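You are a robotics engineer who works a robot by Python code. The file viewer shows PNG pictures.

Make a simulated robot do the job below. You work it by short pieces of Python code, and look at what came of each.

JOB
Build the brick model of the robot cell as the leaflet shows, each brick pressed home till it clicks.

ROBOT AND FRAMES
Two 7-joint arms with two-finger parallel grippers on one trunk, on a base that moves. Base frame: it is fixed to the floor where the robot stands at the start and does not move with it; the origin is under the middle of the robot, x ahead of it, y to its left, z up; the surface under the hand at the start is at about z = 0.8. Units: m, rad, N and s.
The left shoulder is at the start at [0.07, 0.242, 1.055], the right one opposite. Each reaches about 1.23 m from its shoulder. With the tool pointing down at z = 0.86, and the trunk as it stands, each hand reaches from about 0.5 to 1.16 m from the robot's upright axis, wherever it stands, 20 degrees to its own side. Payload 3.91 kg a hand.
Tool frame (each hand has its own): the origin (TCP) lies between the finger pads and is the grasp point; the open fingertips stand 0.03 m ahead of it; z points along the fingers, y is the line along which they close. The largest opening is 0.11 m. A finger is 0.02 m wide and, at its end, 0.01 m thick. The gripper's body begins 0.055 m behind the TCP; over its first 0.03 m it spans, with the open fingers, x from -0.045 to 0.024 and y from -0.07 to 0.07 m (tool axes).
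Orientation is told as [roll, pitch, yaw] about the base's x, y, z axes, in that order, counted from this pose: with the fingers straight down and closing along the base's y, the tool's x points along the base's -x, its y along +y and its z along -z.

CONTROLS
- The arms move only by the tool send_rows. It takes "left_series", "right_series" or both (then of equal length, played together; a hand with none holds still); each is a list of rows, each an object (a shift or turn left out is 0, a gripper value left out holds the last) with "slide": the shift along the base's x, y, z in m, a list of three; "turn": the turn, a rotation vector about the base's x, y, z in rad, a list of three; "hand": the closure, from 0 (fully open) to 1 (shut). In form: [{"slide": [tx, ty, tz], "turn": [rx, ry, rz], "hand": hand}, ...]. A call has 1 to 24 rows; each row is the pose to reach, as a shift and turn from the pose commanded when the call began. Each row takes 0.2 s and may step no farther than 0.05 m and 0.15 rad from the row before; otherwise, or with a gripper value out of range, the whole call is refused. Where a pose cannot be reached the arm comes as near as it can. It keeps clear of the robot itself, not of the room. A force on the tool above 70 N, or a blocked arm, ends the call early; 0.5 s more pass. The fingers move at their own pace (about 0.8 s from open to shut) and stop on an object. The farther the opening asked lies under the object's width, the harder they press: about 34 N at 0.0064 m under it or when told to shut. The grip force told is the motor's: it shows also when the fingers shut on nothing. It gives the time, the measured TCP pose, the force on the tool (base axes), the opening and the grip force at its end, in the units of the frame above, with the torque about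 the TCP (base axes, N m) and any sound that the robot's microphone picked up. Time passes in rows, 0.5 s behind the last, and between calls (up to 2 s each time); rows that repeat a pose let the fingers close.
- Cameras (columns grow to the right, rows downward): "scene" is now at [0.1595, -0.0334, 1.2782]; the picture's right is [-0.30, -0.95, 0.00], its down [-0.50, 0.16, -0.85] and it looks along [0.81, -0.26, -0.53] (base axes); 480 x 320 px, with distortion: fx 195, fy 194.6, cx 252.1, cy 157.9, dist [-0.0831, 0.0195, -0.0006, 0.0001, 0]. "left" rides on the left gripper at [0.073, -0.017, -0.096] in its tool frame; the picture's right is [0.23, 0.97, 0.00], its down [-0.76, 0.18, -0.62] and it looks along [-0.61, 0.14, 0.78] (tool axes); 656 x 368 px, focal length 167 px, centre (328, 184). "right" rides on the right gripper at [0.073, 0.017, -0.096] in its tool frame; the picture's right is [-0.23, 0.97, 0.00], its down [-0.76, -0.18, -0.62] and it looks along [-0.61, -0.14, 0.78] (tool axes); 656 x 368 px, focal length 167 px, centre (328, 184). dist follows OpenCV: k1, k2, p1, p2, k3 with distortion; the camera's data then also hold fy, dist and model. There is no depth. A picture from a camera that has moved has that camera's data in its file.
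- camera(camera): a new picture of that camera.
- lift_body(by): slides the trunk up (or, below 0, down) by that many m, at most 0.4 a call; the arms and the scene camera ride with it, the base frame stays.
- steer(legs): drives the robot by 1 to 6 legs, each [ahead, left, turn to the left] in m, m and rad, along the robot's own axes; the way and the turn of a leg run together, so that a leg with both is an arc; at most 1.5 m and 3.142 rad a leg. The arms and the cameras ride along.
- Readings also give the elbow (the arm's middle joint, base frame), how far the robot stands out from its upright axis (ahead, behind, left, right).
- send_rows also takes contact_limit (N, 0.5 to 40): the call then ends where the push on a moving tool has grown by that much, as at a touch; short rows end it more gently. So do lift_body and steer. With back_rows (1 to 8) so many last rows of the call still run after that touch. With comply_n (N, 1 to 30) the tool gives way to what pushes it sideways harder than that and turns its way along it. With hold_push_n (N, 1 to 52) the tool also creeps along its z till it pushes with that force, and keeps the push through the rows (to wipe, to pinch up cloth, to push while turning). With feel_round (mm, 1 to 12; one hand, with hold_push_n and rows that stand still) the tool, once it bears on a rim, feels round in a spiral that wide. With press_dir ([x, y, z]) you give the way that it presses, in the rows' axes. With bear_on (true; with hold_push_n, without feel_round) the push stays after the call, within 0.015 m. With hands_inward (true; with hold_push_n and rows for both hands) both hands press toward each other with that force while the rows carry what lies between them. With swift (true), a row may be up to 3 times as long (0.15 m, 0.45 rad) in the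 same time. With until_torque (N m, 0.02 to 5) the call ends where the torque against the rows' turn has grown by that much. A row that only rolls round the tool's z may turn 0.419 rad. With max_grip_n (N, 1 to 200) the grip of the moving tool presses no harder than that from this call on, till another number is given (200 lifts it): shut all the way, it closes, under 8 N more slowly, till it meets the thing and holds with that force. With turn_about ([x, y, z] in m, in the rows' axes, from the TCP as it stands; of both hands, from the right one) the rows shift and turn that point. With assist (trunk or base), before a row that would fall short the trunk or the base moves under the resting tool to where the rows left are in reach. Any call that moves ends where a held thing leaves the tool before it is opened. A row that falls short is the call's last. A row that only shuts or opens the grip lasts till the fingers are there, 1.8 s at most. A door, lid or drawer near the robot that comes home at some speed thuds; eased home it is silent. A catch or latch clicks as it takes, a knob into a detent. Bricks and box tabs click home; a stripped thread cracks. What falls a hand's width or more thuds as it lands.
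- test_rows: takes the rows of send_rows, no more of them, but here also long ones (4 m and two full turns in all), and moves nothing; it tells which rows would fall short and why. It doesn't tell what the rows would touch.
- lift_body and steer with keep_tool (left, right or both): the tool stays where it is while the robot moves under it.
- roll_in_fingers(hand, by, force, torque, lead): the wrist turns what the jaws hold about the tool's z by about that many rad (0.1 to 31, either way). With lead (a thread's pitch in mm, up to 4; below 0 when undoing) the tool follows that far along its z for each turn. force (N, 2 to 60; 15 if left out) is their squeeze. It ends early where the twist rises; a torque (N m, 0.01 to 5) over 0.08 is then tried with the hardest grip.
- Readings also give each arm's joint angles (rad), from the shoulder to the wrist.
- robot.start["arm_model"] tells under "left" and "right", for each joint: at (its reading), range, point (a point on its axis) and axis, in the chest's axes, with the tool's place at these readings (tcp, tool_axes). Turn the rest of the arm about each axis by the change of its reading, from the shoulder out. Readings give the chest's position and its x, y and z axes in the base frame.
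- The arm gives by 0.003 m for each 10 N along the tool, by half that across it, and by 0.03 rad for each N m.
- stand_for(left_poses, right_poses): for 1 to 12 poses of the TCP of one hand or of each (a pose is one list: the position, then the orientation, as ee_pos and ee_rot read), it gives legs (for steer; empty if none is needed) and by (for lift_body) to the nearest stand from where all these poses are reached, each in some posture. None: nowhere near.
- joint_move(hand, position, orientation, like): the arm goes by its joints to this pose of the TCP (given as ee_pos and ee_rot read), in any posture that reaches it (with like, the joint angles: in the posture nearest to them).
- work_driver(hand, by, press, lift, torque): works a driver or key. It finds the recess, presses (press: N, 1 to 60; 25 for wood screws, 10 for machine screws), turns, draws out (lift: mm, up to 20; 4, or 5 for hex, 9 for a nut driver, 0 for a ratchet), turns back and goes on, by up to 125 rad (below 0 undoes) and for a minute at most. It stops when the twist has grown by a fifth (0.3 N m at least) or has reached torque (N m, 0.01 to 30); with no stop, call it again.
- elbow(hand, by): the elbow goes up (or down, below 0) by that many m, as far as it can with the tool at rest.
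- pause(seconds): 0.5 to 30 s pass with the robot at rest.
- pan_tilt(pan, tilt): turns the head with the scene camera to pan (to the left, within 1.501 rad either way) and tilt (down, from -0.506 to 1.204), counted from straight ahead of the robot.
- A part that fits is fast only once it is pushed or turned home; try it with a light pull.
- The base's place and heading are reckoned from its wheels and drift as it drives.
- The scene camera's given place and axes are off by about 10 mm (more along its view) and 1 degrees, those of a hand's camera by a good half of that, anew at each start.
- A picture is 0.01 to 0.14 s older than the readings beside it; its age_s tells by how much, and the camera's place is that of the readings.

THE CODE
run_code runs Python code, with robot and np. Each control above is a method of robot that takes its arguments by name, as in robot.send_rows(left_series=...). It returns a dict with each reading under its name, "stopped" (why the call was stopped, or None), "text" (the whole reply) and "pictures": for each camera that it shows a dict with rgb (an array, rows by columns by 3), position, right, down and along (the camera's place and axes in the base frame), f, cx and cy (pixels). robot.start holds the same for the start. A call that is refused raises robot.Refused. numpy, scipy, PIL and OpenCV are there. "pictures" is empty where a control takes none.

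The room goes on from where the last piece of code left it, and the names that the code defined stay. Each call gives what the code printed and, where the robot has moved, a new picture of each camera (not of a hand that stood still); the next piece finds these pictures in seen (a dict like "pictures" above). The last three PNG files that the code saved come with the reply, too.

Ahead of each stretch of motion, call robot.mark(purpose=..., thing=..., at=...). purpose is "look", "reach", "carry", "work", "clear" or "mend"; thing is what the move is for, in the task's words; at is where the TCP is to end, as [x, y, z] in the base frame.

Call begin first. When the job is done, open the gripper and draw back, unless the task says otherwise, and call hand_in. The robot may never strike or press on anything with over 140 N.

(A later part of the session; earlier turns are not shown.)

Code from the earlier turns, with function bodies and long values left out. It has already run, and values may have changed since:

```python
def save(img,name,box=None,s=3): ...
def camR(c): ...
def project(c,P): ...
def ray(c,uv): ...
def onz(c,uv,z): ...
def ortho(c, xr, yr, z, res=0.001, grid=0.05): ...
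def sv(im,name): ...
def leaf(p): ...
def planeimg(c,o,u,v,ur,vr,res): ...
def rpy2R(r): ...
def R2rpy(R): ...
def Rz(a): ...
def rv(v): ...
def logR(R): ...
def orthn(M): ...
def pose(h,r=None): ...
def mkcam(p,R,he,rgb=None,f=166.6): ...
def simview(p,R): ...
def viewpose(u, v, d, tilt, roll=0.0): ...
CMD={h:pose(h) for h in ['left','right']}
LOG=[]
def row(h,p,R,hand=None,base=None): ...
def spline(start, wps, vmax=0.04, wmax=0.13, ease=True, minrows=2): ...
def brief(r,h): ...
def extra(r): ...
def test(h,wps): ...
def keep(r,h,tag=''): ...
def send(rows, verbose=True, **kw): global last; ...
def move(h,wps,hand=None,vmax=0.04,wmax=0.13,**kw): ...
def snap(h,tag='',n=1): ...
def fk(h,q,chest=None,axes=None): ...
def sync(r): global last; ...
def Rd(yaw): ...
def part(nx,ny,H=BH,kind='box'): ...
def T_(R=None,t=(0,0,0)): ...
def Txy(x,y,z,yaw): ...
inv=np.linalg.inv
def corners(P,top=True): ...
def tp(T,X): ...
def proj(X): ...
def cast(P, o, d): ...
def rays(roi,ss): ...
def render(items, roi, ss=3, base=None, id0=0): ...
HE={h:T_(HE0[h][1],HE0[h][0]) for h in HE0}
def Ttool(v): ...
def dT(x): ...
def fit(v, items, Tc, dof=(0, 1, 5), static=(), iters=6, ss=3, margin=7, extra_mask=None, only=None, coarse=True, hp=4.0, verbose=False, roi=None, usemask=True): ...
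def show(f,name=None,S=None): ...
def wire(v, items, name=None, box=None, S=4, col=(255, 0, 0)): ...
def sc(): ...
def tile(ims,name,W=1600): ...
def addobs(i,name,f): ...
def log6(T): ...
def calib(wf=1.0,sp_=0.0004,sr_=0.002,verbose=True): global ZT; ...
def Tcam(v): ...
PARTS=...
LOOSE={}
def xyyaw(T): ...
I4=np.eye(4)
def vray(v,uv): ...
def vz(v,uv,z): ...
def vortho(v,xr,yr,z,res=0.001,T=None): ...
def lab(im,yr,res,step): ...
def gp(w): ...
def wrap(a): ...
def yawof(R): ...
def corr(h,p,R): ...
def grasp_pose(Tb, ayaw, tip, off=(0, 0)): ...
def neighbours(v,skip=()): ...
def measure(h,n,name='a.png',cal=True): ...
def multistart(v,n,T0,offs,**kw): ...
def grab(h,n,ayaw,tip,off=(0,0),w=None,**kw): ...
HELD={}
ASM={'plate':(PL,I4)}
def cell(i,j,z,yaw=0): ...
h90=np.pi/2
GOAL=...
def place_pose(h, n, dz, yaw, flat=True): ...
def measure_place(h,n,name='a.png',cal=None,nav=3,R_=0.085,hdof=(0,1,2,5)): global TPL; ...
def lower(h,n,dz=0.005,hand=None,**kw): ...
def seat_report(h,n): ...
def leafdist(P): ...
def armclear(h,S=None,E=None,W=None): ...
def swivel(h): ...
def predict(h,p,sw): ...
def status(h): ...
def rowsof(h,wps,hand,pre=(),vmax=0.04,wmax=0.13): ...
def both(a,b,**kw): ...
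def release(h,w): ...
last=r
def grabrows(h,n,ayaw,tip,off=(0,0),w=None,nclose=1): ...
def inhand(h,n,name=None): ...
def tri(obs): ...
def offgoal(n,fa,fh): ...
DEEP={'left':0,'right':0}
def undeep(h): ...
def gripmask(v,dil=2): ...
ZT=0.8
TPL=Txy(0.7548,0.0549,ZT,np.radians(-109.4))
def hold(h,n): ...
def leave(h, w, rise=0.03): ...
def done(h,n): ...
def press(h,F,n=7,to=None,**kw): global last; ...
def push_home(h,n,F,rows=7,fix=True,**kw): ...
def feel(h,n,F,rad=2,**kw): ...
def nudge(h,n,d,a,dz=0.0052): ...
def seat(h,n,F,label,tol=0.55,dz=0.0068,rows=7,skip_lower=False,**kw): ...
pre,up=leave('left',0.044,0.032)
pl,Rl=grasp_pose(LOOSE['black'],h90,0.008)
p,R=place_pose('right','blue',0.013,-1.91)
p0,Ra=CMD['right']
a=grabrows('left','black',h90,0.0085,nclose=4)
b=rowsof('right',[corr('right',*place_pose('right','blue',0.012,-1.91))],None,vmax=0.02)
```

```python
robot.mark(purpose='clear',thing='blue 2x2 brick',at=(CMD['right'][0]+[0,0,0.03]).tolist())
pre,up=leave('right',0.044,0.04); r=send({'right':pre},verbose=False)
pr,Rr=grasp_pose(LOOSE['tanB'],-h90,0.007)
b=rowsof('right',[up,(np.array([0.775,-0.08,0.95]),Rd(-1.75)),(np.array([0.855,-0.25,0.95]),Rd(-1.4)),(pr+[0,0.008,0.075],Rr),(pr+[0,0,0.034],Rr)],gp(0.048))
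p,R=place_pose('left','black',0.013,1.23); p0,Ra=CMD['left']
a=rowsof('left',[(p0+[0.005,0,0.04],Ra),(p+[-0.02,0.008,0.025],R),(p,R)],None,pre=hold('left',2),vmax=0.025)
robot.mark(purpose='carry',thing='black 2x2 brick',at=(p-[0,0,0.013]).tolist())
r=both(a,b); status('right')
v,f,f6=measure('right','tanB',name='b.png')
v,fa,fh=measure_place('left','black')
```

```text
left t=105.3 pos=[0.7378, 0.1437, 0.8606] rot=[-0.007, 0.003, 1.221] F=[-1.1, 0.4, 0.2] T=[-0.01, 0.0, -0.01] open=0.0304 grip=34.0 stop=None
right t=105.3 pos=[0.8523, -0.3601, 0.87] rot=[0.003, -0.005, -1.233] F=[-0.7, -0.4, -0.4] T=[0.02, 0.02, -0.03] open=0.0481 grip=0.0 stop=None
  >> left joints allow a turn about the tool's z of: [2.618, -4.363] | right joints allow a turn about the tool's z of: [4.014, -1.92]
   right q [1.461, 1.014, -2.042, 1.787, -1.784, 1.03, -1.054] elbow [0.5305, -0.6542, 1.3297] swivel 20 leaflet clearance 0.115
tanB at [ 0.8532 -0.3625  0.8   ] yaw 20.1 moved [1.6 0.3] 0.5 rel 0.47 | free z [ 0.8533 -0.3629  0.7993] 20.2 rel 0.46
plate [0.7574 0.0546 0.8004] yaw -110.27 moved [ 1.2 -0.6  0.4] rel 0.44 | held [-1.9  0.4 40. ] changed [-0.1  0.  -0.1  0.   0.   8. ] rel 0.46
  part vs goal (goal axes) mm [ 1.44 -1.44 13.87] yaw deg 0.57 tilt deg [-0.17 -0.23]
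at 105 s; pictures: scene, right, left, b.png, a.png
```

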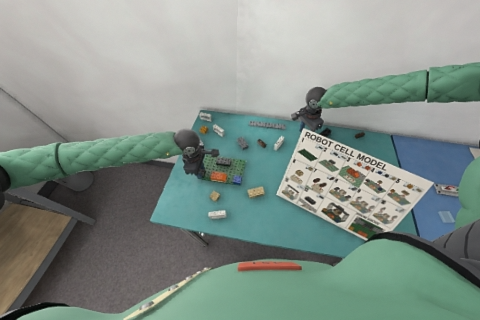

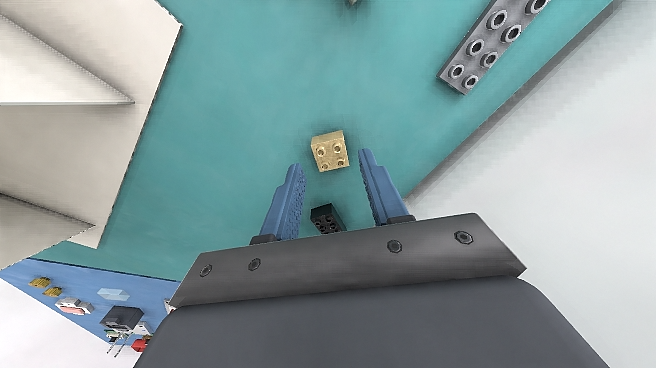

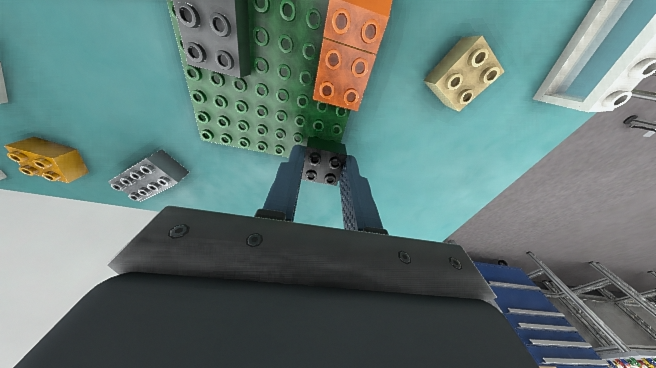

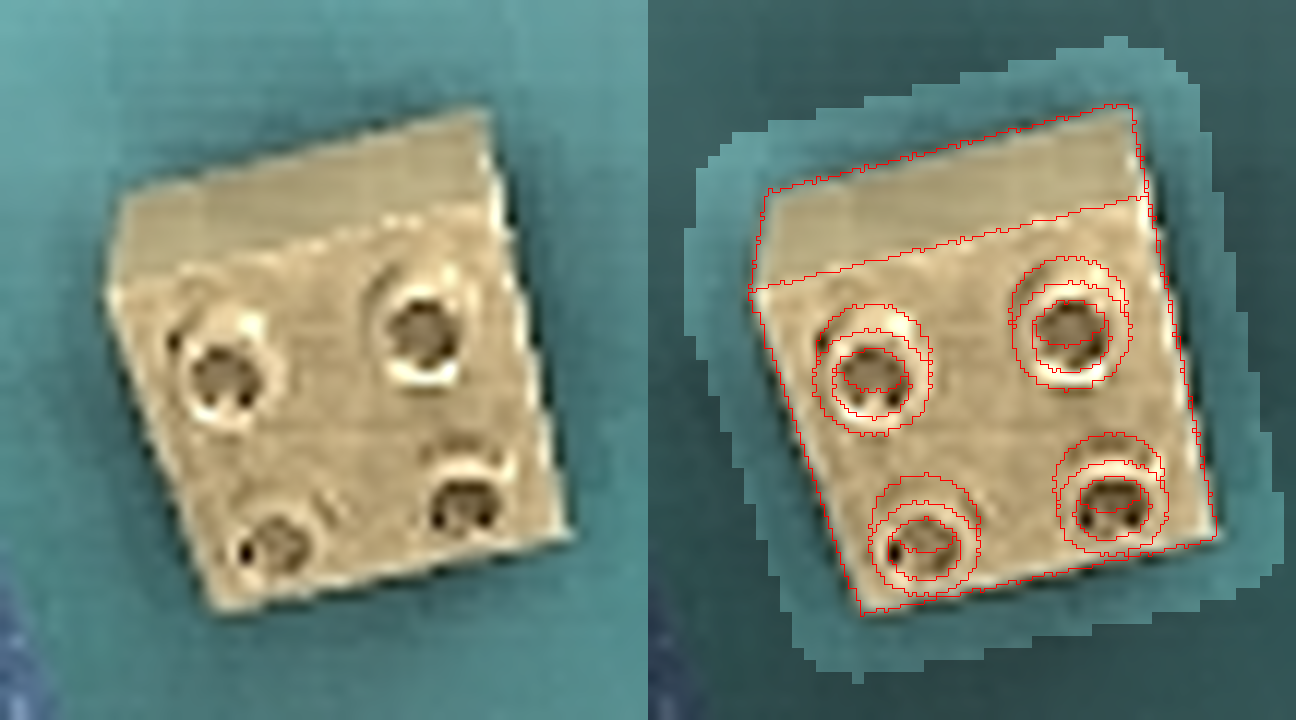

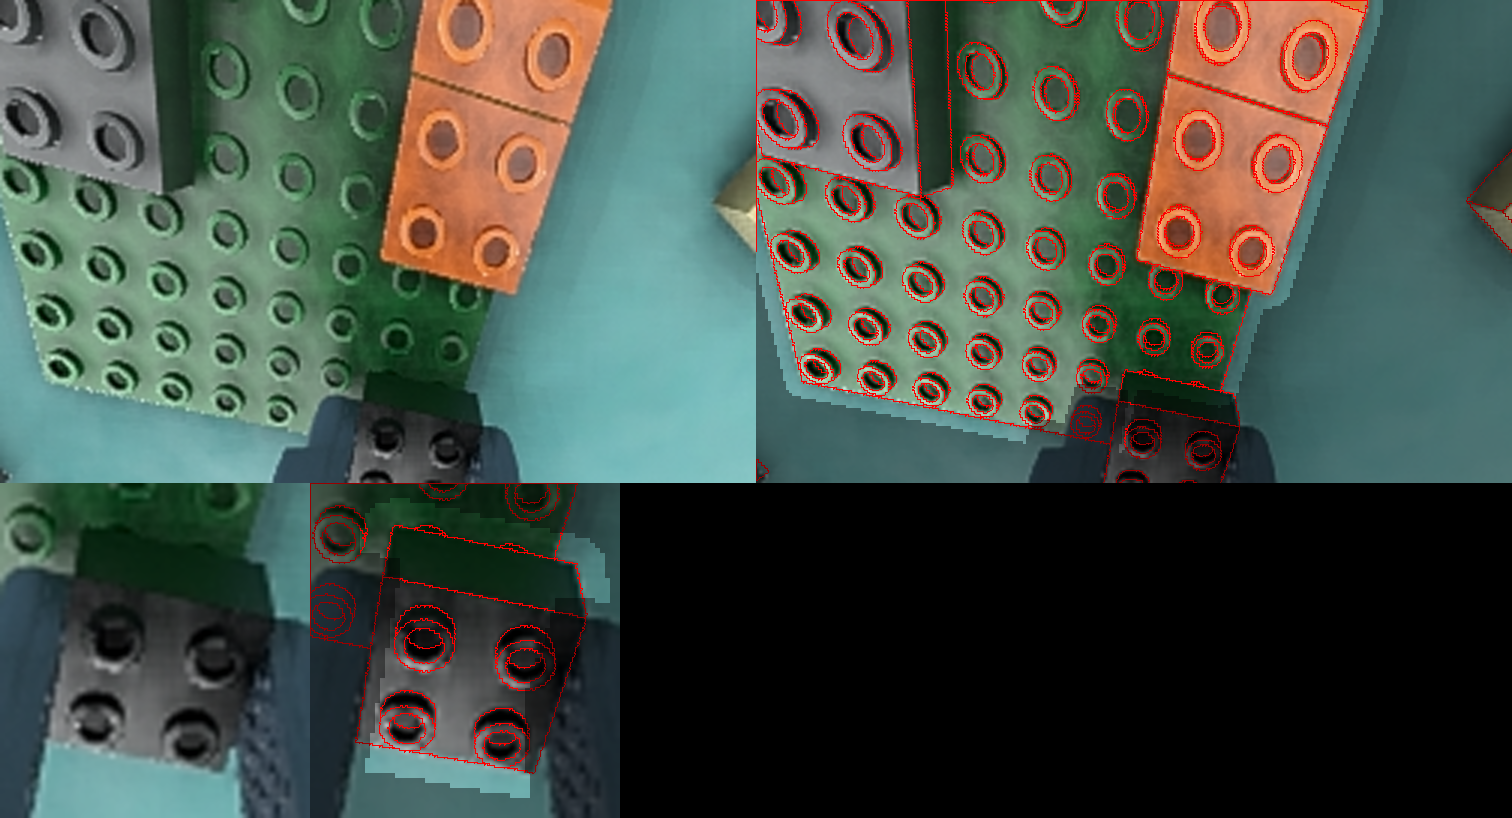

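```python
ZP={'left':0.0377,'right':None}
_fit=fit
def blend(h,P,Tc,w=0.5):
    # slide the fitted pose along the line of sight toward the height known from the grasp
    if ZP[h] is None: return Tc
    Hn=HE[h]@Tc; top=tp(Hn,[0,0,P['H']]); d=top-HE[h][:3,3]; d=d/d[2]
    Hn[:3,3]+=d*w*(ZP[h]-Hn[2,3]); return inv(HE[h])@Hn
def measure_place(h,n,name='a.png',cal=None,nav=3,R_=0.085,hdof=(0,1,2,5),w=0.5):
    global TPL
    v=snap(h,'place_'+n,nav); Ti=inv(Tcam(v)); items=list(ASM.values())
    Th=inv(HE[h])@HELD[h]
    c_=(TPL@GOAL[n])[:3,3]; q=proj(tp(Ti,[c_+[a,b,dz] for a in(-R_,R_) for b in(-R_,R_) for dz in (0,ZT-c_[2])]))
    qa=np.vstack([proj(tp(Ti@TPL@T,corners(P))) for P,T in items])
    roi=(int(max(1,q[:,0].min(),qa[:,0].min()-6)),int(max(1,q[:,1].min(),qa[:,1].min()-6)),int(min(655,q[:,0].max(),qa[:,0].max()+6)),int(min(235,q[:,1].max(),qa[:,1].max()+6)))
    nb=neighbours(v,[n])
    fa=fit(v,items,Ti@TPL,dof=(0,1,2,5),static=[(PARTS[n],Th)]+nb,roi=roi,iters=5,ss=2)
    fh=fit(v,[(PARTS[n],I4)],Th,dof=hdof,static=[(P,fa['T']@T) for P,T in items],iters=8)
    raw=(HE[h]@fh['T'])[:3,3]; fh['T']=blend(h,PARTS[n],fh['T'],w)
    Tn=Tcam(v)@fa['T']; Hn=HE[h]@fh['T']
    print('plate',Tn[:3,3].round(4),'yaw %.2f'%np.degrees(xyyaw(Tn)[2]),'rel %.2f'%fa['rel'],'| held raw',(raw*1000).round(1),'used',(Hn[:3,3]*1000).round(1),'rel %.2f'%fh['rel'])
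    TPL=Tn; HELD[h]=Hn
    d=inv(fa['T']@GOAL[n])@fh['T']; a=np.arctan2(d[1,0],d[0,0]); a=(a+np.pi/4)%(np.pi/2)-np.pi/4
    print('  part vs goal (goal axes) mm',(d[:3,3]*1000).round(2),'yaw deg %.2f'%np.degrees(a),'tilt deg',np.degrees(d[:2,2]).round(2))
    if name: tile([show(fa,S=max(1,min(3,700//fa['img'].shape[1]))),show(fh,S=4 if fh['img'].shape[1]<150 else 2)],name)
    return v,fa,fh
def inhand(h,n,name=None):
    v=snap(h,'held_'+n,2); f=fit(v,[(PARTS[n],I4)],inv(Tcam(v))@LOOSE[n],dof=(0,1,2,5),static=neighbours(v,[n]))
    ZP[h]=pose(h)[0][2]-ZT+(0.0008 if h=='right' else 0); T=HE[h]@f['T']; a=np.arctan2(T[1,0],T[0,0]); a=(a+np.pi/4)%(np.pi/2)-np.pi/4
    HELD[h]=HE[h]@blend(h,PARTS[n],f['T'])
    print(n,'in hand mm',(T[:3,3]*1000).round(1),'z by reading %.1f'%(ZP[h]*1000),'yaw deg %.2f'%np.degrees(a),'rel %.2f'%f['rel'])
    assert last[h+'_grasp_force']>25 and last[h+'_opening']>0.012
    if name: show(f,name)
    del LOOSE[n]; return f
HELD['left']=HE['left']@blend('left',PARTS['black'],fh['T'])
seat('left','black',27,'black 2x2 brick')
```

```text
left t=106.1 pos=[0.7393, 0.1467, 0.8521] rot=[-0.009, 0.001, 1.212] F=[-0.1, -0.9, -0.8] T=[0.0, 0.02, 0.02] open=0.0304 grip=33.8 stop=None
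  >> left joints allow a turn about the tool's z of: [2.618, -4.363]
plate [0.7569 0.0555 0.801 ] yaw -110.28 rel 0.44 | held raw [-1.9  0.5 40. ] used [-1.2  0.3 38.8] rel 0.48
  part vs goal (goal axes) mm [-0.57 -0.1   5.81] yaw deg -0.29 tilt deg [-0.06 -0.34]
  nudged; F [0.0, -0.2, 0.1]
plate [0.7568 0.0556 0.801 ] yaw -110.31 rel 0.44 | held raw [-1.9  0.5 40. ] used [-1.2  0.3 38.9] rel 0.49
  part vs goal (goal axes) mm [-0.34  0.04  5.99] yaw deg -0.20 tilt deg [-0.06 -0.34]
left t=107.9 pos=[0.7395, 0.1454, 0.8443] rot=[-0.007, 0.0, 1.214] F=[-6.0, 1.9, 26.2] T=[0.06, 0.2, 0.0] open=0.0304 grip=34.2 stop=None
  >> heard: click
plate [0.7571 0.0546 0.7996] yaw -110.31 rel 0.44 | held raw [-1.4  0.4 39.2] used [-0.9  0.3 38.5] rel 0.49
  part vs goal (goal axes) mm [ 0.01 -0.08 -0.21] yaw deg -0.18 tilt deg [-0.   -0.23]
SEATED
at 108 s; pictures: scene, left, a.png
```

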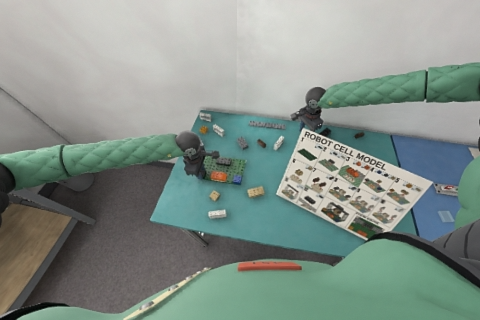

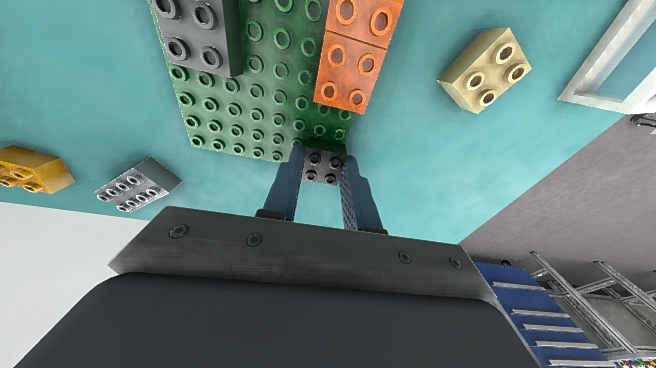

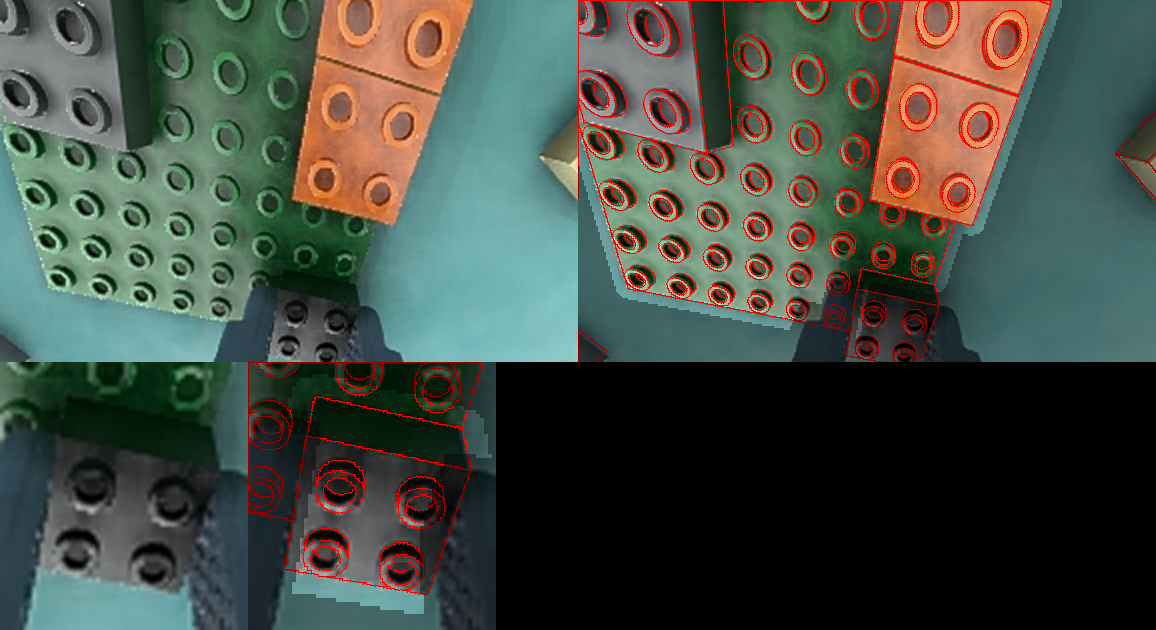

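```python
def grab2(a,b):
    n_=max(len(a),len(b)); a=a[:-1]+[a[-2]]*(n_-len(a))+a[-1:]; b=b[:-1]+[b[-2]]*(n_-len(b))+b[-1:]
    return both(a,b)
def letgo(h,label,w,rise):
    robot.mark(purpose='clear',thing=label,at=(CMD[h][0]+[0,0,rise]).tolist())
    pre,up=leave(h,w,rise); send({h:pre},verbose=False); return up
up=letgo('left','black 2x2 brick',0.044,0.032)
pl,Rl=grasp_pose(LOOSE['tanA'],0,0.007)
robot.mark(purpose='reach',thing='tan 2x2 brick',at=pl.tolist())
r=move('left',[up,(np.array([0.675,0.12,0.888]),Rd(1.0)),(pl+[0,0,0.034],Rl)],gp(0.048),vmax=0.03)
v,f,f6=measure('left','tanA',name=None)
assert f['rel']<0.6
r=grab2(grabrows('left','tanA',0,0.007),grabrows('right','tanB',-h90,0.007))
inhand('left','tanA'); inhand('right','tanB')
p,R=place_pose('left','tanA',0.013,1.22); p0,Ra=CMD['left']
robot.mark(purpose='carry',thing='tan 2x2 brick',at=(p-[0,0,0.013]).tolist())
r=move('left',[(p0+[0.005,0,0.055],Ra),(p+[-0.05,0.015,0.028],R),(p,R)],vmax=0.03)
v,fa,fh=measure_place('left','tanA')
```

```text
left t=111.6 pos=[0.6294, 0.0962, 0.8707] rot=[-0.007, 0.002, 0.842] F=[0.1, 0.5, 0.6] T=[-0.01, 0.03, 0.01] open=0.0483 grip=0.0 stop=None
  >> left joints allow a turn about the tool's z of: [2.618, -4.363]
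tanA at [0.6296 0.097  0.8   ] yaw 47.9 moved [-0.7  0. ] -0.1 rel 0.39 | free z [0.6298 0.0973 0.7991] 47.9 rel 0.38
left t=113.8 pos=[0.6297, 0.0967, 0.8384] rot=[0.002, 0.003, 0.832] F=[0.4, -1.2, -0.3] T=[0.0, -0.01, 0.01] open=0.0302 grip=33.6 stop=None
right t=113.8 pos=[0.8518, -0.3632, 0.8379] rot=[0.001, 0.0, -1.219] F=[1.3, 0.1, 2.2] T=[-0.01, -0.06, 0.02] open=0.0305 grip=34.0 stop=None
  >> left joints allow a turn about the tool's z of: [2.618, -4.538] | right joints allow a turn about the tool's z of: [4.189, -1.92]
tanA in hand mm [-0.1  0.  36.1] z by reading 38.4 yaw deg -0.15 rel 0.48
tanB in hand mm [-0.5 -0.1 39.2] z by reading 38.7 yaw deg -0.51 rel 0.64
left t=116.2 pos=[0.7861, 0.0425, 0.8772] rot=[-0.004, 0.01, 1.211] F=[-0.8, -0.1, 0.1] T=[0.0, -0.02, 0.0] open=0.0302 grip=34.1 stop=None
  >> left joints allow a turn about the tool's z of: [2.618, -4.189]
plate [0.7571 0.0547 0.8003] yaw -110.36 rel 0.55 | held raw [-1.4  0.1 37.9] used [-1.6  0.2 38.1] rel 0.48
  part vs goal (goal axes) mm [ 0.14 -0.6  13.1 ] yaw deg -0.13 tilt deg [-0.4  -0.34]
at 116 s; pictures: scene, right, left, a.png
```

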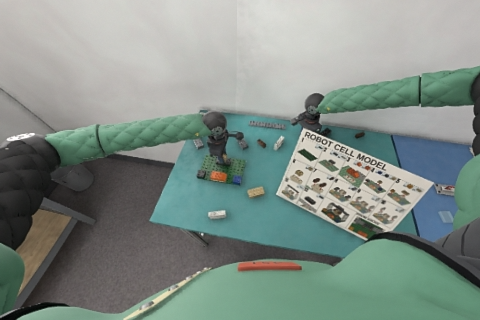

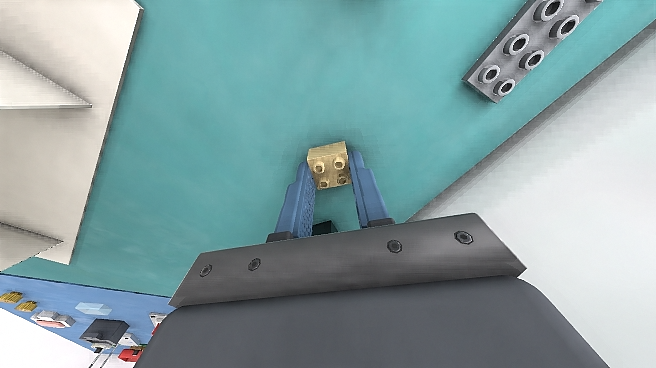

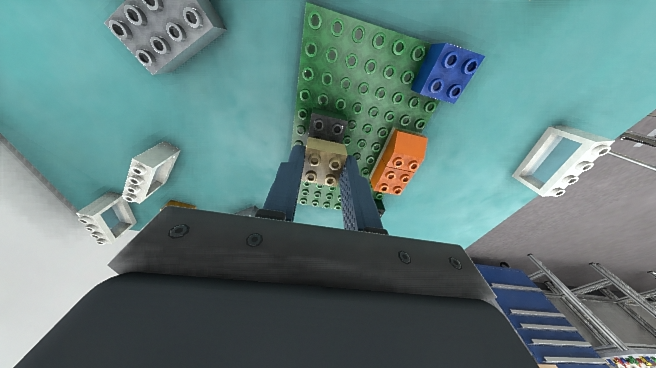

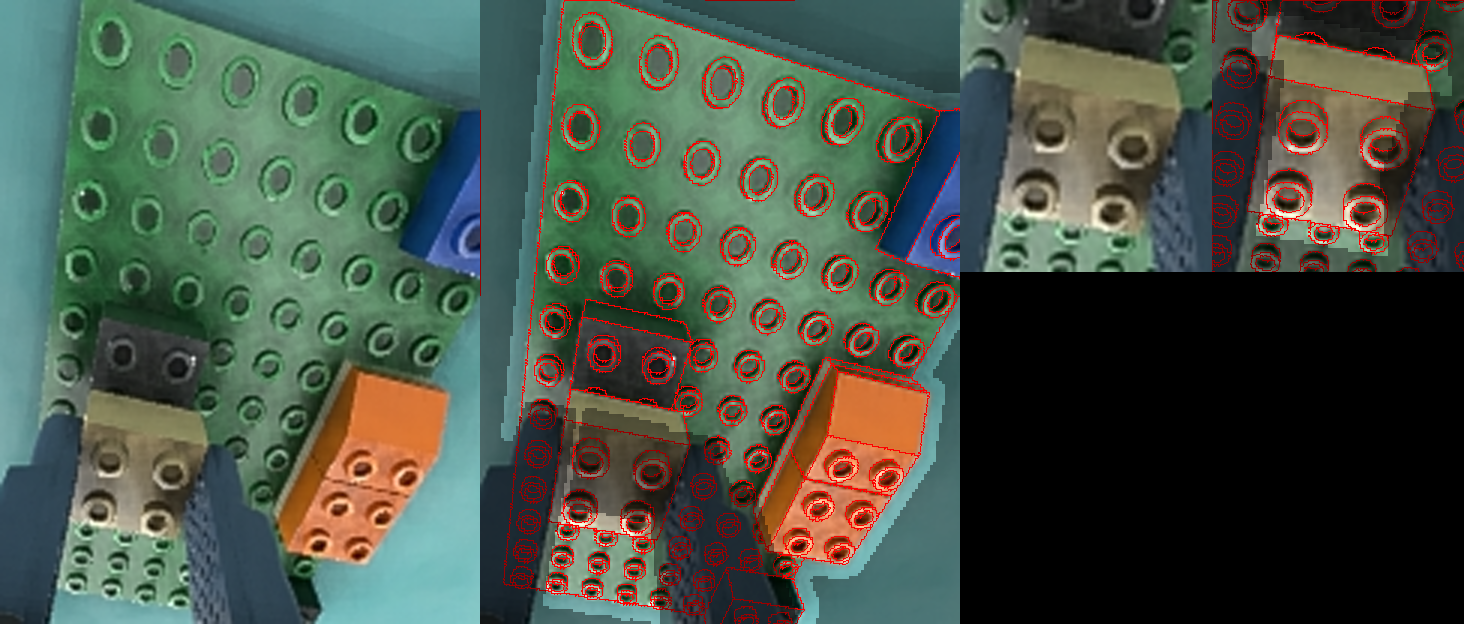

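```python
seat('left','tanA',27,'tan 2x2 brick',tol=0.65)
```

```text
left t=117.0 pos=[0.7874, 0.0414, 0.8697] rot=[-0.004, 0.001, 1.219] F=[-0.2, -0.3, -0.1] T=[0.0, 0.02, -0.03] open=0.0302 grip=33.9 stop=None
  >> left joints allow a turn about the tool's z of: [2.618, -4.189]
plate [0.7581 0.0538 0.7992] yaw -110.42 rel 0.54 | held raw [-1.5  0.2 38.1] used [-1.6  0.2 38.2] rel 0.47
  part vs goal (goal axes) mm [-0.1  -0.31  6.63] yaw deg 0.27 tilt deg [ 0.12 -0.34]
left t=118.5 pos=[0.786, 0.0426, 0.862] rot=[0.0, -0.001, 1.216] F=[-1.1, 7.2, 28.3] T=[0.05, 0.1, 0.03] open=0.0302 grip=33.8 stop=None
  >> heard: click
plate [0.7562 0.0549 0.7989] yaw -110.42 rel 0.53 | held raw [-1.6  0.2 38.3] used [-1.6  0.2 38.4] rel 0.47
  part vs goal (goal axes) mm [-0.57 -0.   -0.89] yaw deg -0.04 tilt deg [ 0.23 -0.11]
SEATED
at 119 s; pictures: scene, left, a.png
```

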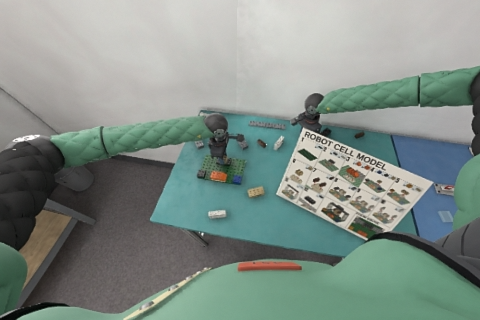

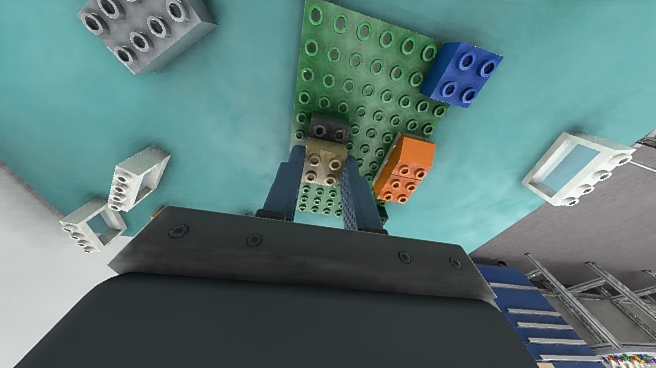

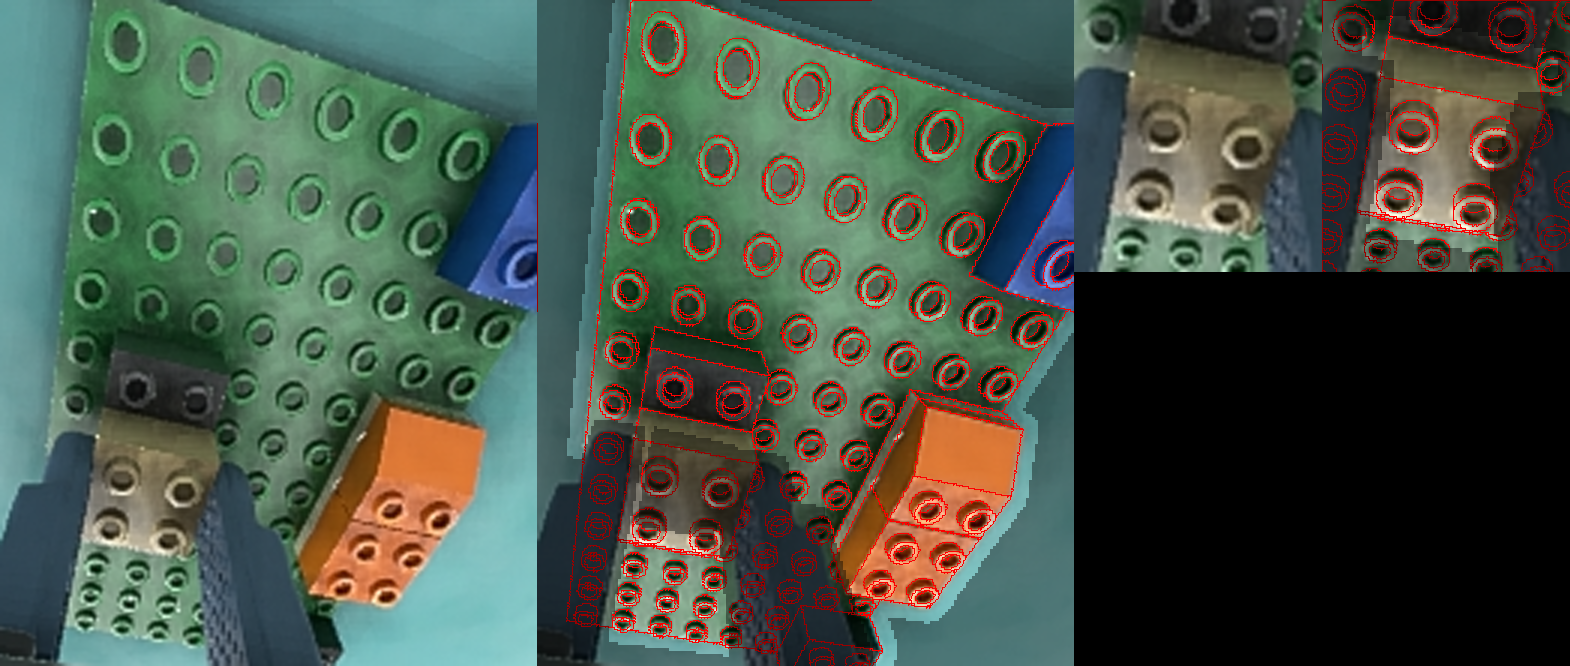

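```python
up=letgo('left','tan 2x2 brick',0.044,0.03)
pl,Rl=grasp_pose(LOOSE['gold'],0,0.007)
robot.mark(purpose='reach',thing='yellow 2x2 brick',at=pl.tolist())
r=move('left',[up,(np.array([0.90,0.09,0.912]),Rd(1.1)),(pl+[-0.012,-0.003,0.062],Rl),(pl+[0,0,0.034],Rl)],gp(0.048))
v,f,f6=measure('left','gold',name='b.png')
assert f['rel']<0.6
r=send({'left':grabrows('left','gold',0,0.007)})
inhand('left','gold')
p,R=place_pose('left','gold',0.013,1.22); p0,Ra=CMD['left']
robot.mark(purpose='carry',thing='yellow 2x2 brick',at=(p-[0,0,0.013]).tolist())
r=move('left',[(p0+[-0.005,0.001,0.05],Ra),(np.array([0.87,0.14,0.905]),R),(p+[0.025,0,0.018],R),(p,R)])
v,fa,fh=measure_place('left','gold')
```

```text
left t=122.3 pos=[1.0034, 0.1225, 0.871] rot=[-0.008, 0.006, 1.018] F=[0.3, 0.1, 0.0] T=[-0.01, 0.02, 0.0] open=0.0481 grip=0.0 stop=None
  >> left joints allow a turn about the tool's z of: [1.745, -4.363]
gold at [1.006  0.1245 0.8   ] yaw 58.2 moved [1.3 3. ] -0.1 rel 0.42 | free z [1.0059 0.1243 0.8005] 58.2 rel 0.42
left t=124.4 pos=[1.0066, 0.122, 0.8368] rot=[0.006, -0.004, 1.011] F=[-0.6, 0.3, 1.1] T=[-0.02, 0.0, 0.0] open=0.0305 grip=33.6 stop=None
  >> left joints allow a turn about the tool's z of: [1.745, -4.363]
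gold in hand mm [-0.8  0.3 38.5] z by reading 36.8 yaw deg -0.37 rel 0.52
left t=126.9 pos=[0.7382, 0.1455, 0.8773] rot=[0.001, 0.003, 1.209] F=[-0.3, 0.0, -0.1] T=[-0.02, 0.0, -0.01] open=0.0305 grip=33.8 stop=None
  >> left joints allow a turn about the tool's z of: [2.618, -4.189]
plate [0.7577 0.0536 0.8   ] yaw -110.35 rel 0.44 | held raw [-0.4  0.1 38. ] used [-0.1  0.1 37.4] rel 0.41
  part vs goal (goal axes) mm [ 0.65 -2.36 14.34] yaw deg 0.07 tilt deg [-0.4  -0.28]
at 127 s; pictures: scene, left, b.png, a.png
```

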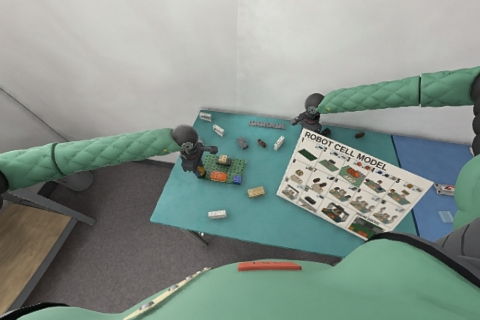

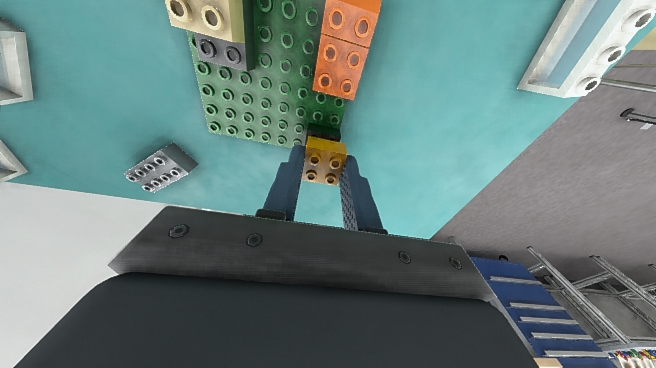

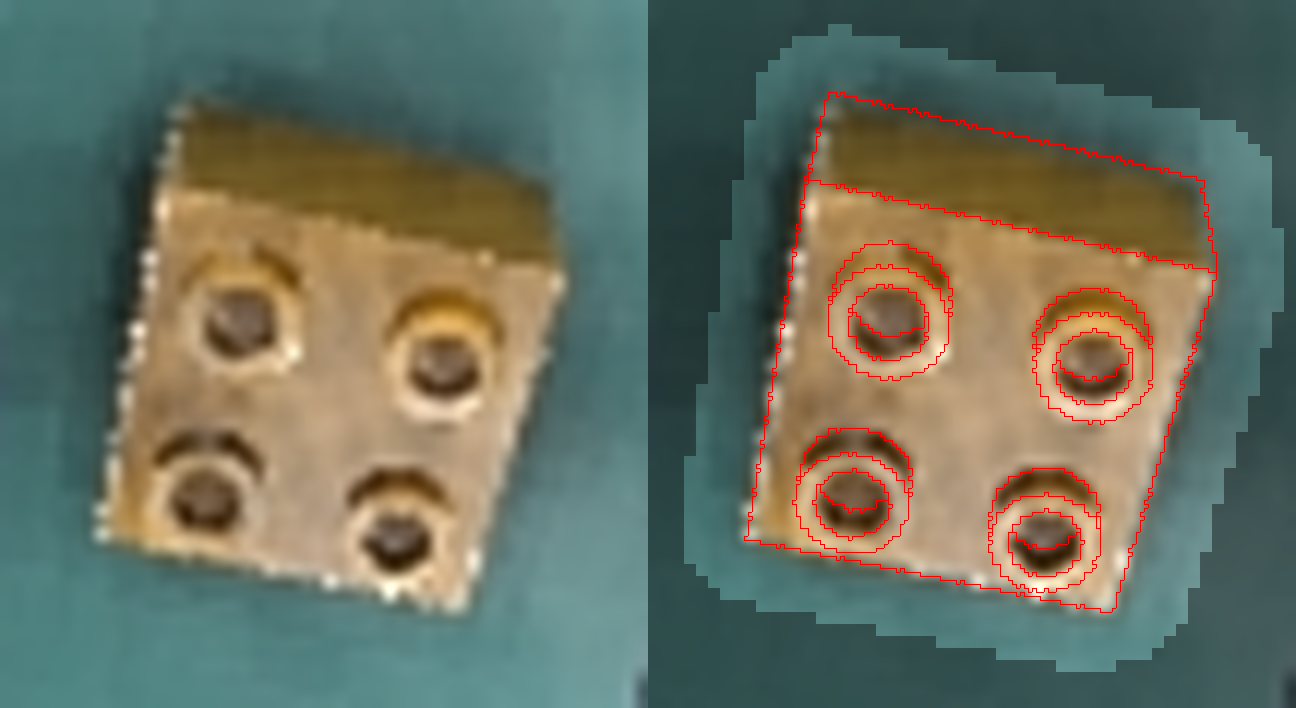

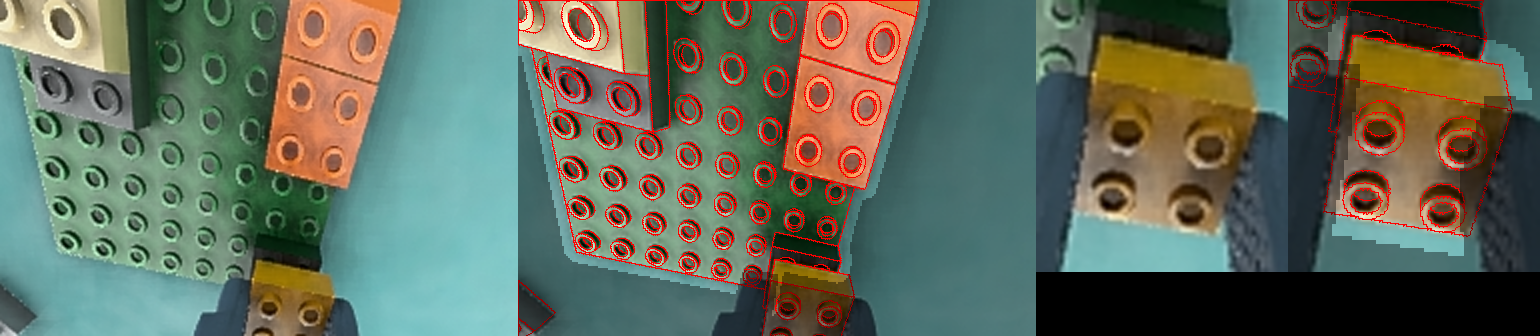

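```python
seat('left','gold',27,'yellow 2x2 brick',tol=0.65)
```

```text
left t=128.3 pos=[0.7402, 0.1452, 0.8698] rot=[0.005, -0.008, 1.207] F=[0.5, 0.0, -0.2] T=[0.02, 0.02, -0.02] open=0.0305 grip=33.7 stop=None
  >> left joints allow a turn about the tool's z of: [2.618, -4.189]
plate [0.7572 0.0547 0.7997] yaw -110.44 rel 0.45 | held raw [-0.5  0.1 38.1] used [-0.1  0.1 37.5] rel 0.48
  part vs goal (goal axes) mm [0.74 0.24 7.02] yaw deg 0.02 tilt deg [ 0.23 -0.06]
  nudged; F [0.3, -0.2, -0.9]
plate [0.758  0.0542 0.7998] yaw -110.46 rel 0.45 | held raw [-0.2  0.1 37.7] used [ 0.   0.1 37.3] rel 0.48
  part vs goal (goal axes) mm [ 0.54 -0.48  5.71] yaw deg 0.18 tilt deg [ 0.23 -0.06]
  nudged; F [-0.7, -0.1, 0.4]
plate [0.7575 0.0544 0.7994] yaw -110.48 rel 0.45 | held raw [-0.4  0.1 38. ] used [-0.   0.1 37.4] rel 0.48
  part vs goal (goal axes) mm [-0.2   0.42  5.21] yaw deg 0.06 tilt deg [ 0.23 -0.06]
left t=130.9 pos=[0.7418, 0.146, 0.8672] rot=[0.006, -0.004, 1.207] F=[-1.9, 2.0, 25.6] T=[0.0, 0.26, -0.02] open=0.0305 grip=34.1 stop=None
  >> 
plate [0.7579 0.0545 0.8001] yaw -110.37 rel 0.44 | held raw [-0.9  0.2 38.5] used [-0.3  0.1 37.6] rel 0.47
  part vs goal (goal axes) mm [-0.6   0.78  3.88] yaw deg -0.07 tilt deg [-0. -0.]
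NOT HOME
at 131 s; pictures: scene, left, a.png
```

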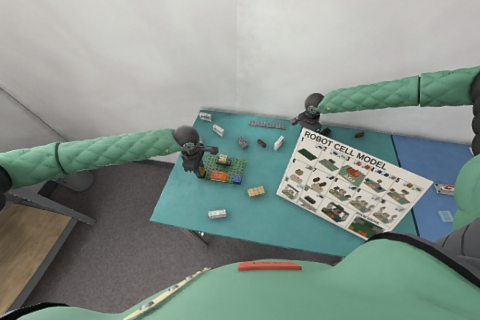

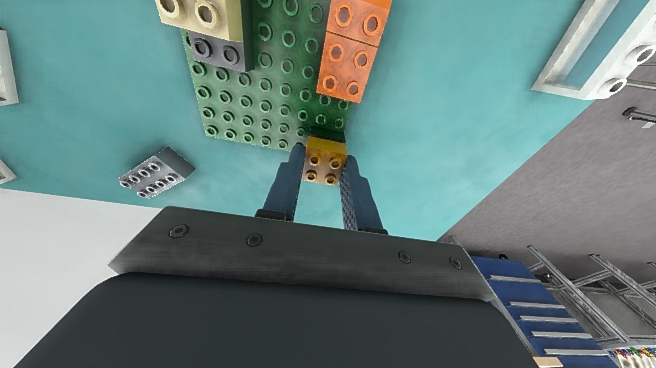

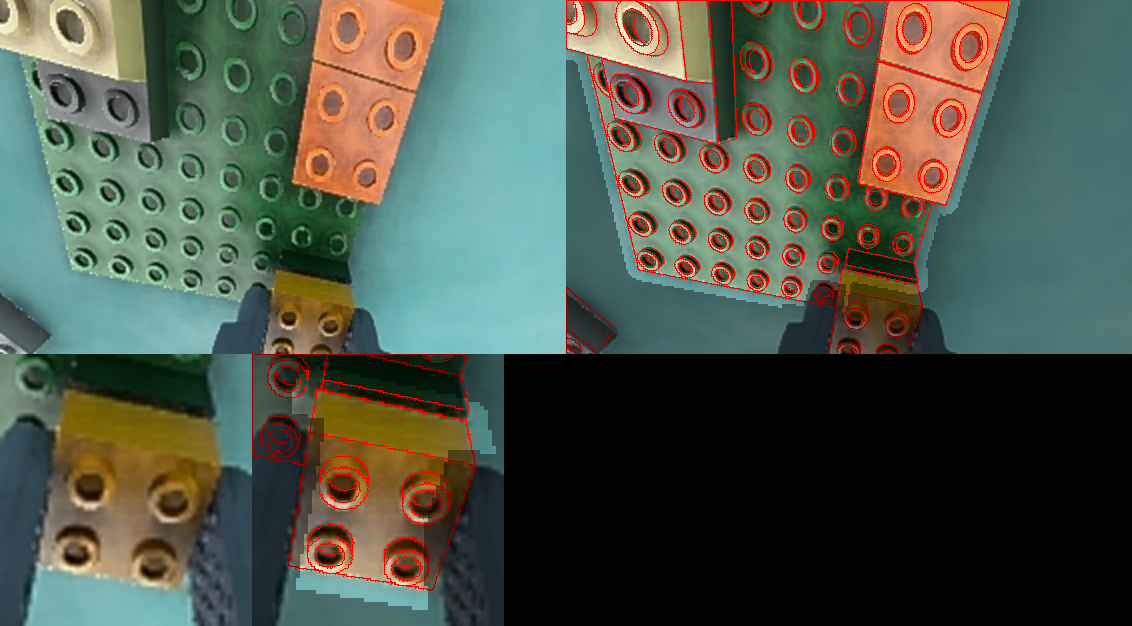

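```python
def ease(h,n,d,F=4,gain=1.25):
    global last
    p0,Ra=CMD[h]; A=(TPL@GOAL[n])[:3,:3]; s=-gain*(A@np.array([d[0],d[1],0]))/1000
    rows=[{'slide':(s*k).tolist()} for k in(0,0.3,0.7,1,1)]
    r=robot.send_rows(**{h+'_series':rows},hold_push_n=F); last=r; LOG.append(r['text'])
    CMD[h]=(np.r_[(p0+s)[:2],pose(h,r)[0][2]],Ra); DEEP[h]=0.0004*F; print(brief(r,h),extra(r)[-40:]); return r
r=ease('left','gold',[-0.45,0.78])
v,fa,fh=measure_place('left','gold',name=None); d,a=offgoal('gold',fa,fh)
if np.hypot(*d[:2])<0.6 and d[1]<0.35: push_home('left','gold',27,fix=False)
```

```text
left t=132.1 pos=[0.7408, 0.1465, 0.8666] rot=[0.003, -0.007, 1.209] F=[1.2, -0.7, 2.5] T=[-0.02, 0.02, -0.01] open=0.0305 grip=34.1 stop=None n about the tool's z of: [2.618, -4.189]
plate [0.7579 0.0553 0.8001] yaw -110.41 rel 0.45 | held raw [-1.   0.2 38.8] used [-0.4  0.1 37.8] rel 0.47
  part vs goal (goal axes) mm [-0.13 -0.06  3.1 ] yaw deg 0.02 tilt deg [ 0.17 -0.17]
left t=133.7 pos=[0.741, 0.1462, 0.8625] rot=[0.001, -0.005, 1.207] F=[-0.5, 3.5, 26.1] T=[-0.02, -0.02, -0.01] open=0.0305 grip=33.5 stop=None
  >> heard: click
plate [0.758  0.0549 0.7994] yaw -110.50 rel 0.45 | held raw [-0.5  0.1 37.9] used [-0.1  0.1 37.4] rel 0.47
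  part vs goal (goal axes) mm [ 0.18 -0.03  0.19] yaw deg 0.01 tilt deg [ 0.06 -0.29]
SEATED
at 134 s; pictures: scene, left, a.png
```

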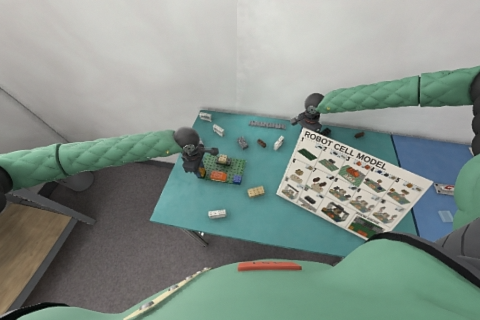

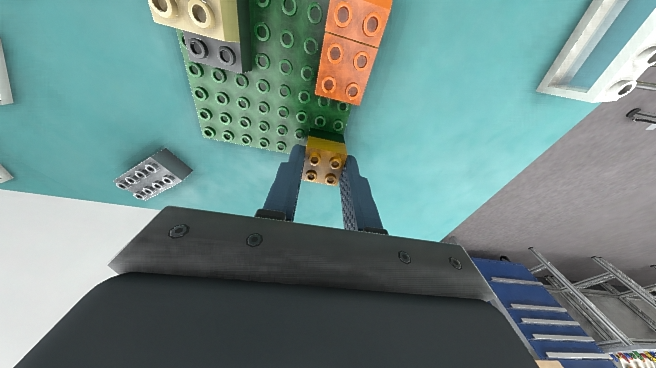

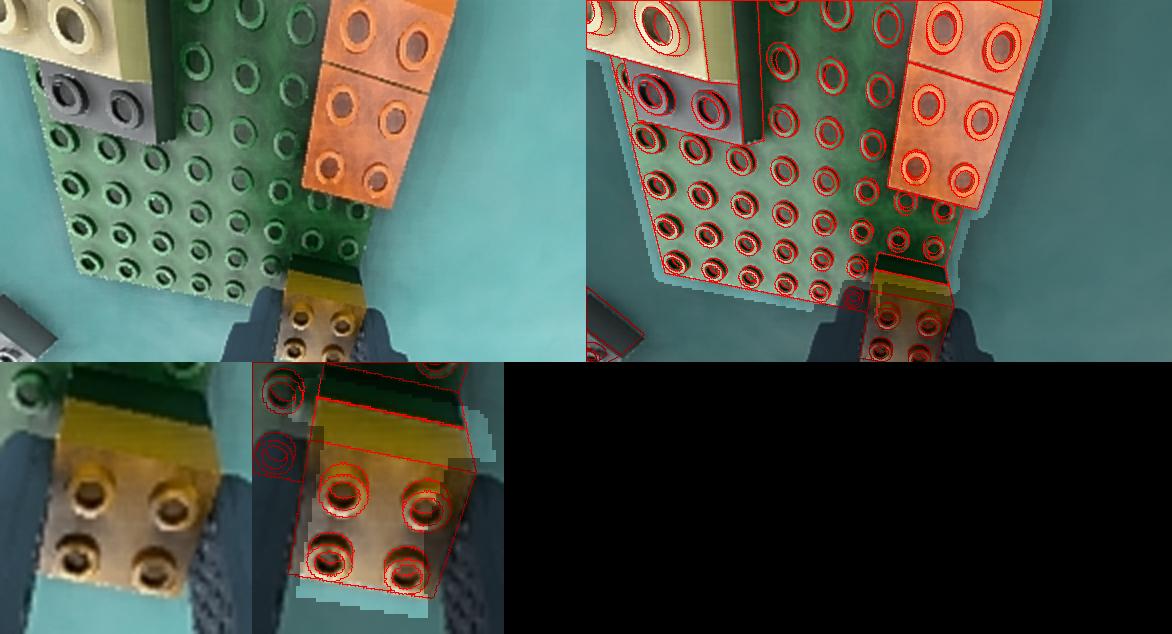

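```python
BIAS={'left':np.array([0.0,-0.2]),'right':np.array([-0.1,-0.1])}   # plate axes, mm: against the drift under the push
def set_on(h,n,d,a,F=4,gain=1.0,first=(1,1,1)):
    global last
    p0,Ra=CMD[h]; A=(TPL@GOAL[n])[:3,:3]; s=-gain*(A@np.array([d[0],d[1],0]))/1000
    Rn=Rz(-np.radians(a))@Ra if abs(a)>0.35 else Ra
    r=robot.send_rows(**{h+'_series':[row(h,p0+s*k,Rn) for k in first]},hold_push_n=F); last=r; LOG.append(r['text'])
    CMD[h]=(np.r_[(p0+s)[:2],pose(h,r)[0][2]],Rn); DEEP[h]=0.0004*F; print('  set on: F',r[h+'_force'],'T',r[h+'_torque'],'z',r[h+'_ee_pos'][2],r['stopped'],'heard' in r['text']); return r
def seat(h,n,F,label,tol=0.4,dz=0.0075,rows=7,skip_lower=False,**kw):
    robot.mark(purpose='work',thing=label,at=place_pose(h,n,0,yawof(CMD[h][1]))[0].tolist())
    if not skip_lower: r=lower(h,n,dz)
    v,fa,fh=measure_place(h,n,name=None,**kw); d,a=offgoal(n,fa,fh)
    b_=GOAL[n][:2,:2].T@BIAS[h]
    if np.hypot(*d[:2])>3: print('NOT PRESSED: off'); return False
    if np.hypot(*(d[:2]-b_))>tol or abs(a)>0.6:
        set_on(h,n,d,a)
        for k in range(3):
            v,fa,fh=measure_place(h,n,name=None,**kw); d,a=offgoal(n,fa,fh)
            if np.hypot(*d[:2])<0.45 or (d[2]<3.2 and np.hypot(*d[:2])<0.9): break
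            if k==2: print('NOT PRESSED: off'); return False
            set_on(h,n,d,a,gain=1.2,first=(0.5,1,1))
    return push_home(h,n,F,rows,fix=False,**kw)
up=letgo('left','yellow 2x2 brick',0.044,0.032)
pl,Rl=grasp_pose(LOOSE['tan4'],-h90,0.007)
robot.mark(purpose='reach',thing='tan 2x4 brick',at=pl.tolist())
r=move('left',[up,(np.array([0.665,0.03,0.905]),Rd(0.5)),(pl+[0,0.004,0.034],Rl)],lambda_ if False else gp(0.08))
v,f,f6=measure('left','tan4',name='b.png')
assert f['rel']<0.6
r=send({'left':grabrows('left','tan4',-h90,0.007)})
inhand('left','tan4')
p,R=place_pose('left','tan4',0.013,-0.355); p0,Ra=CMD['left']
robot.mark(purpose='carry',thing='tan 2x4 brick',at=(p-[0,0,0.013]).tolist())
r=move('left',[(p0+[0.003,0.008,0.055],Ra),(p+[-0.055,-0.035,0.024],R),(p,R)],vmax=0.032)
v,fa,fh=measure_place('left','tan4')
```

```text
left t=138.1 pos=[0.6139, -0.0714, 0.8726] rot=[-0.001, 0.002, 0.066] F=[-0.6, 0.3, 0.3] T=[-0.02, 0.01, -0.02] open=0.0804 grip=0.1 stop=None
  >> left joints allow a turn about the tool's z of: [1.92, -4.887]
tan4 at [ 0.6156 -0.0716  0.8   ] yaw 94.2 moved [0.4 1.8] 0.2 rel 0.39 | free z [ 0.6153 -0.0717  0.8006] 94.2 rel 0.39
left t=140.2 pos=[0.6169, -0.071, 0.8362] rot=[-0.004, 0.006, 0.077] F=[0.0, 0.1, 1.0] T=[0.01, 0.02, -0.01] open=0.0625 grip=34.6 stop=None
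  >> left joints allow a turn about the tool's z of: [2.094, -5.061]
tan4 in hand mm [ 0.2  0.2 35.7] z by reading 36.2 yaw deg 0.09 rel 0.43
left t=142.6 pos=[0.7881, 0.0432, 0.8934] rot=[-0.01, 0.014, -0.351] F=[-0.3, 0.5, -0.5] T=[0.02, -0.02, 0.0] open=0.0625 grip=33.7 stop=None
  >> left joints allow a turn about the tool's z of: [0.873, -5.585]
plate [0.7577 0.0554 0.7991] yaw -110.44 rel 0.50 | held raw [ 0.   0.3 36. ] used [-0.   0.3 36.1] rel 0.42
  part vs goal (goal axes) mm [ 0.87  0.27 13.44] yaw deg 0.38 tilt deg [-0.35  0.46]
at 143 s; pictures: scene, left, b.png, a.png
```

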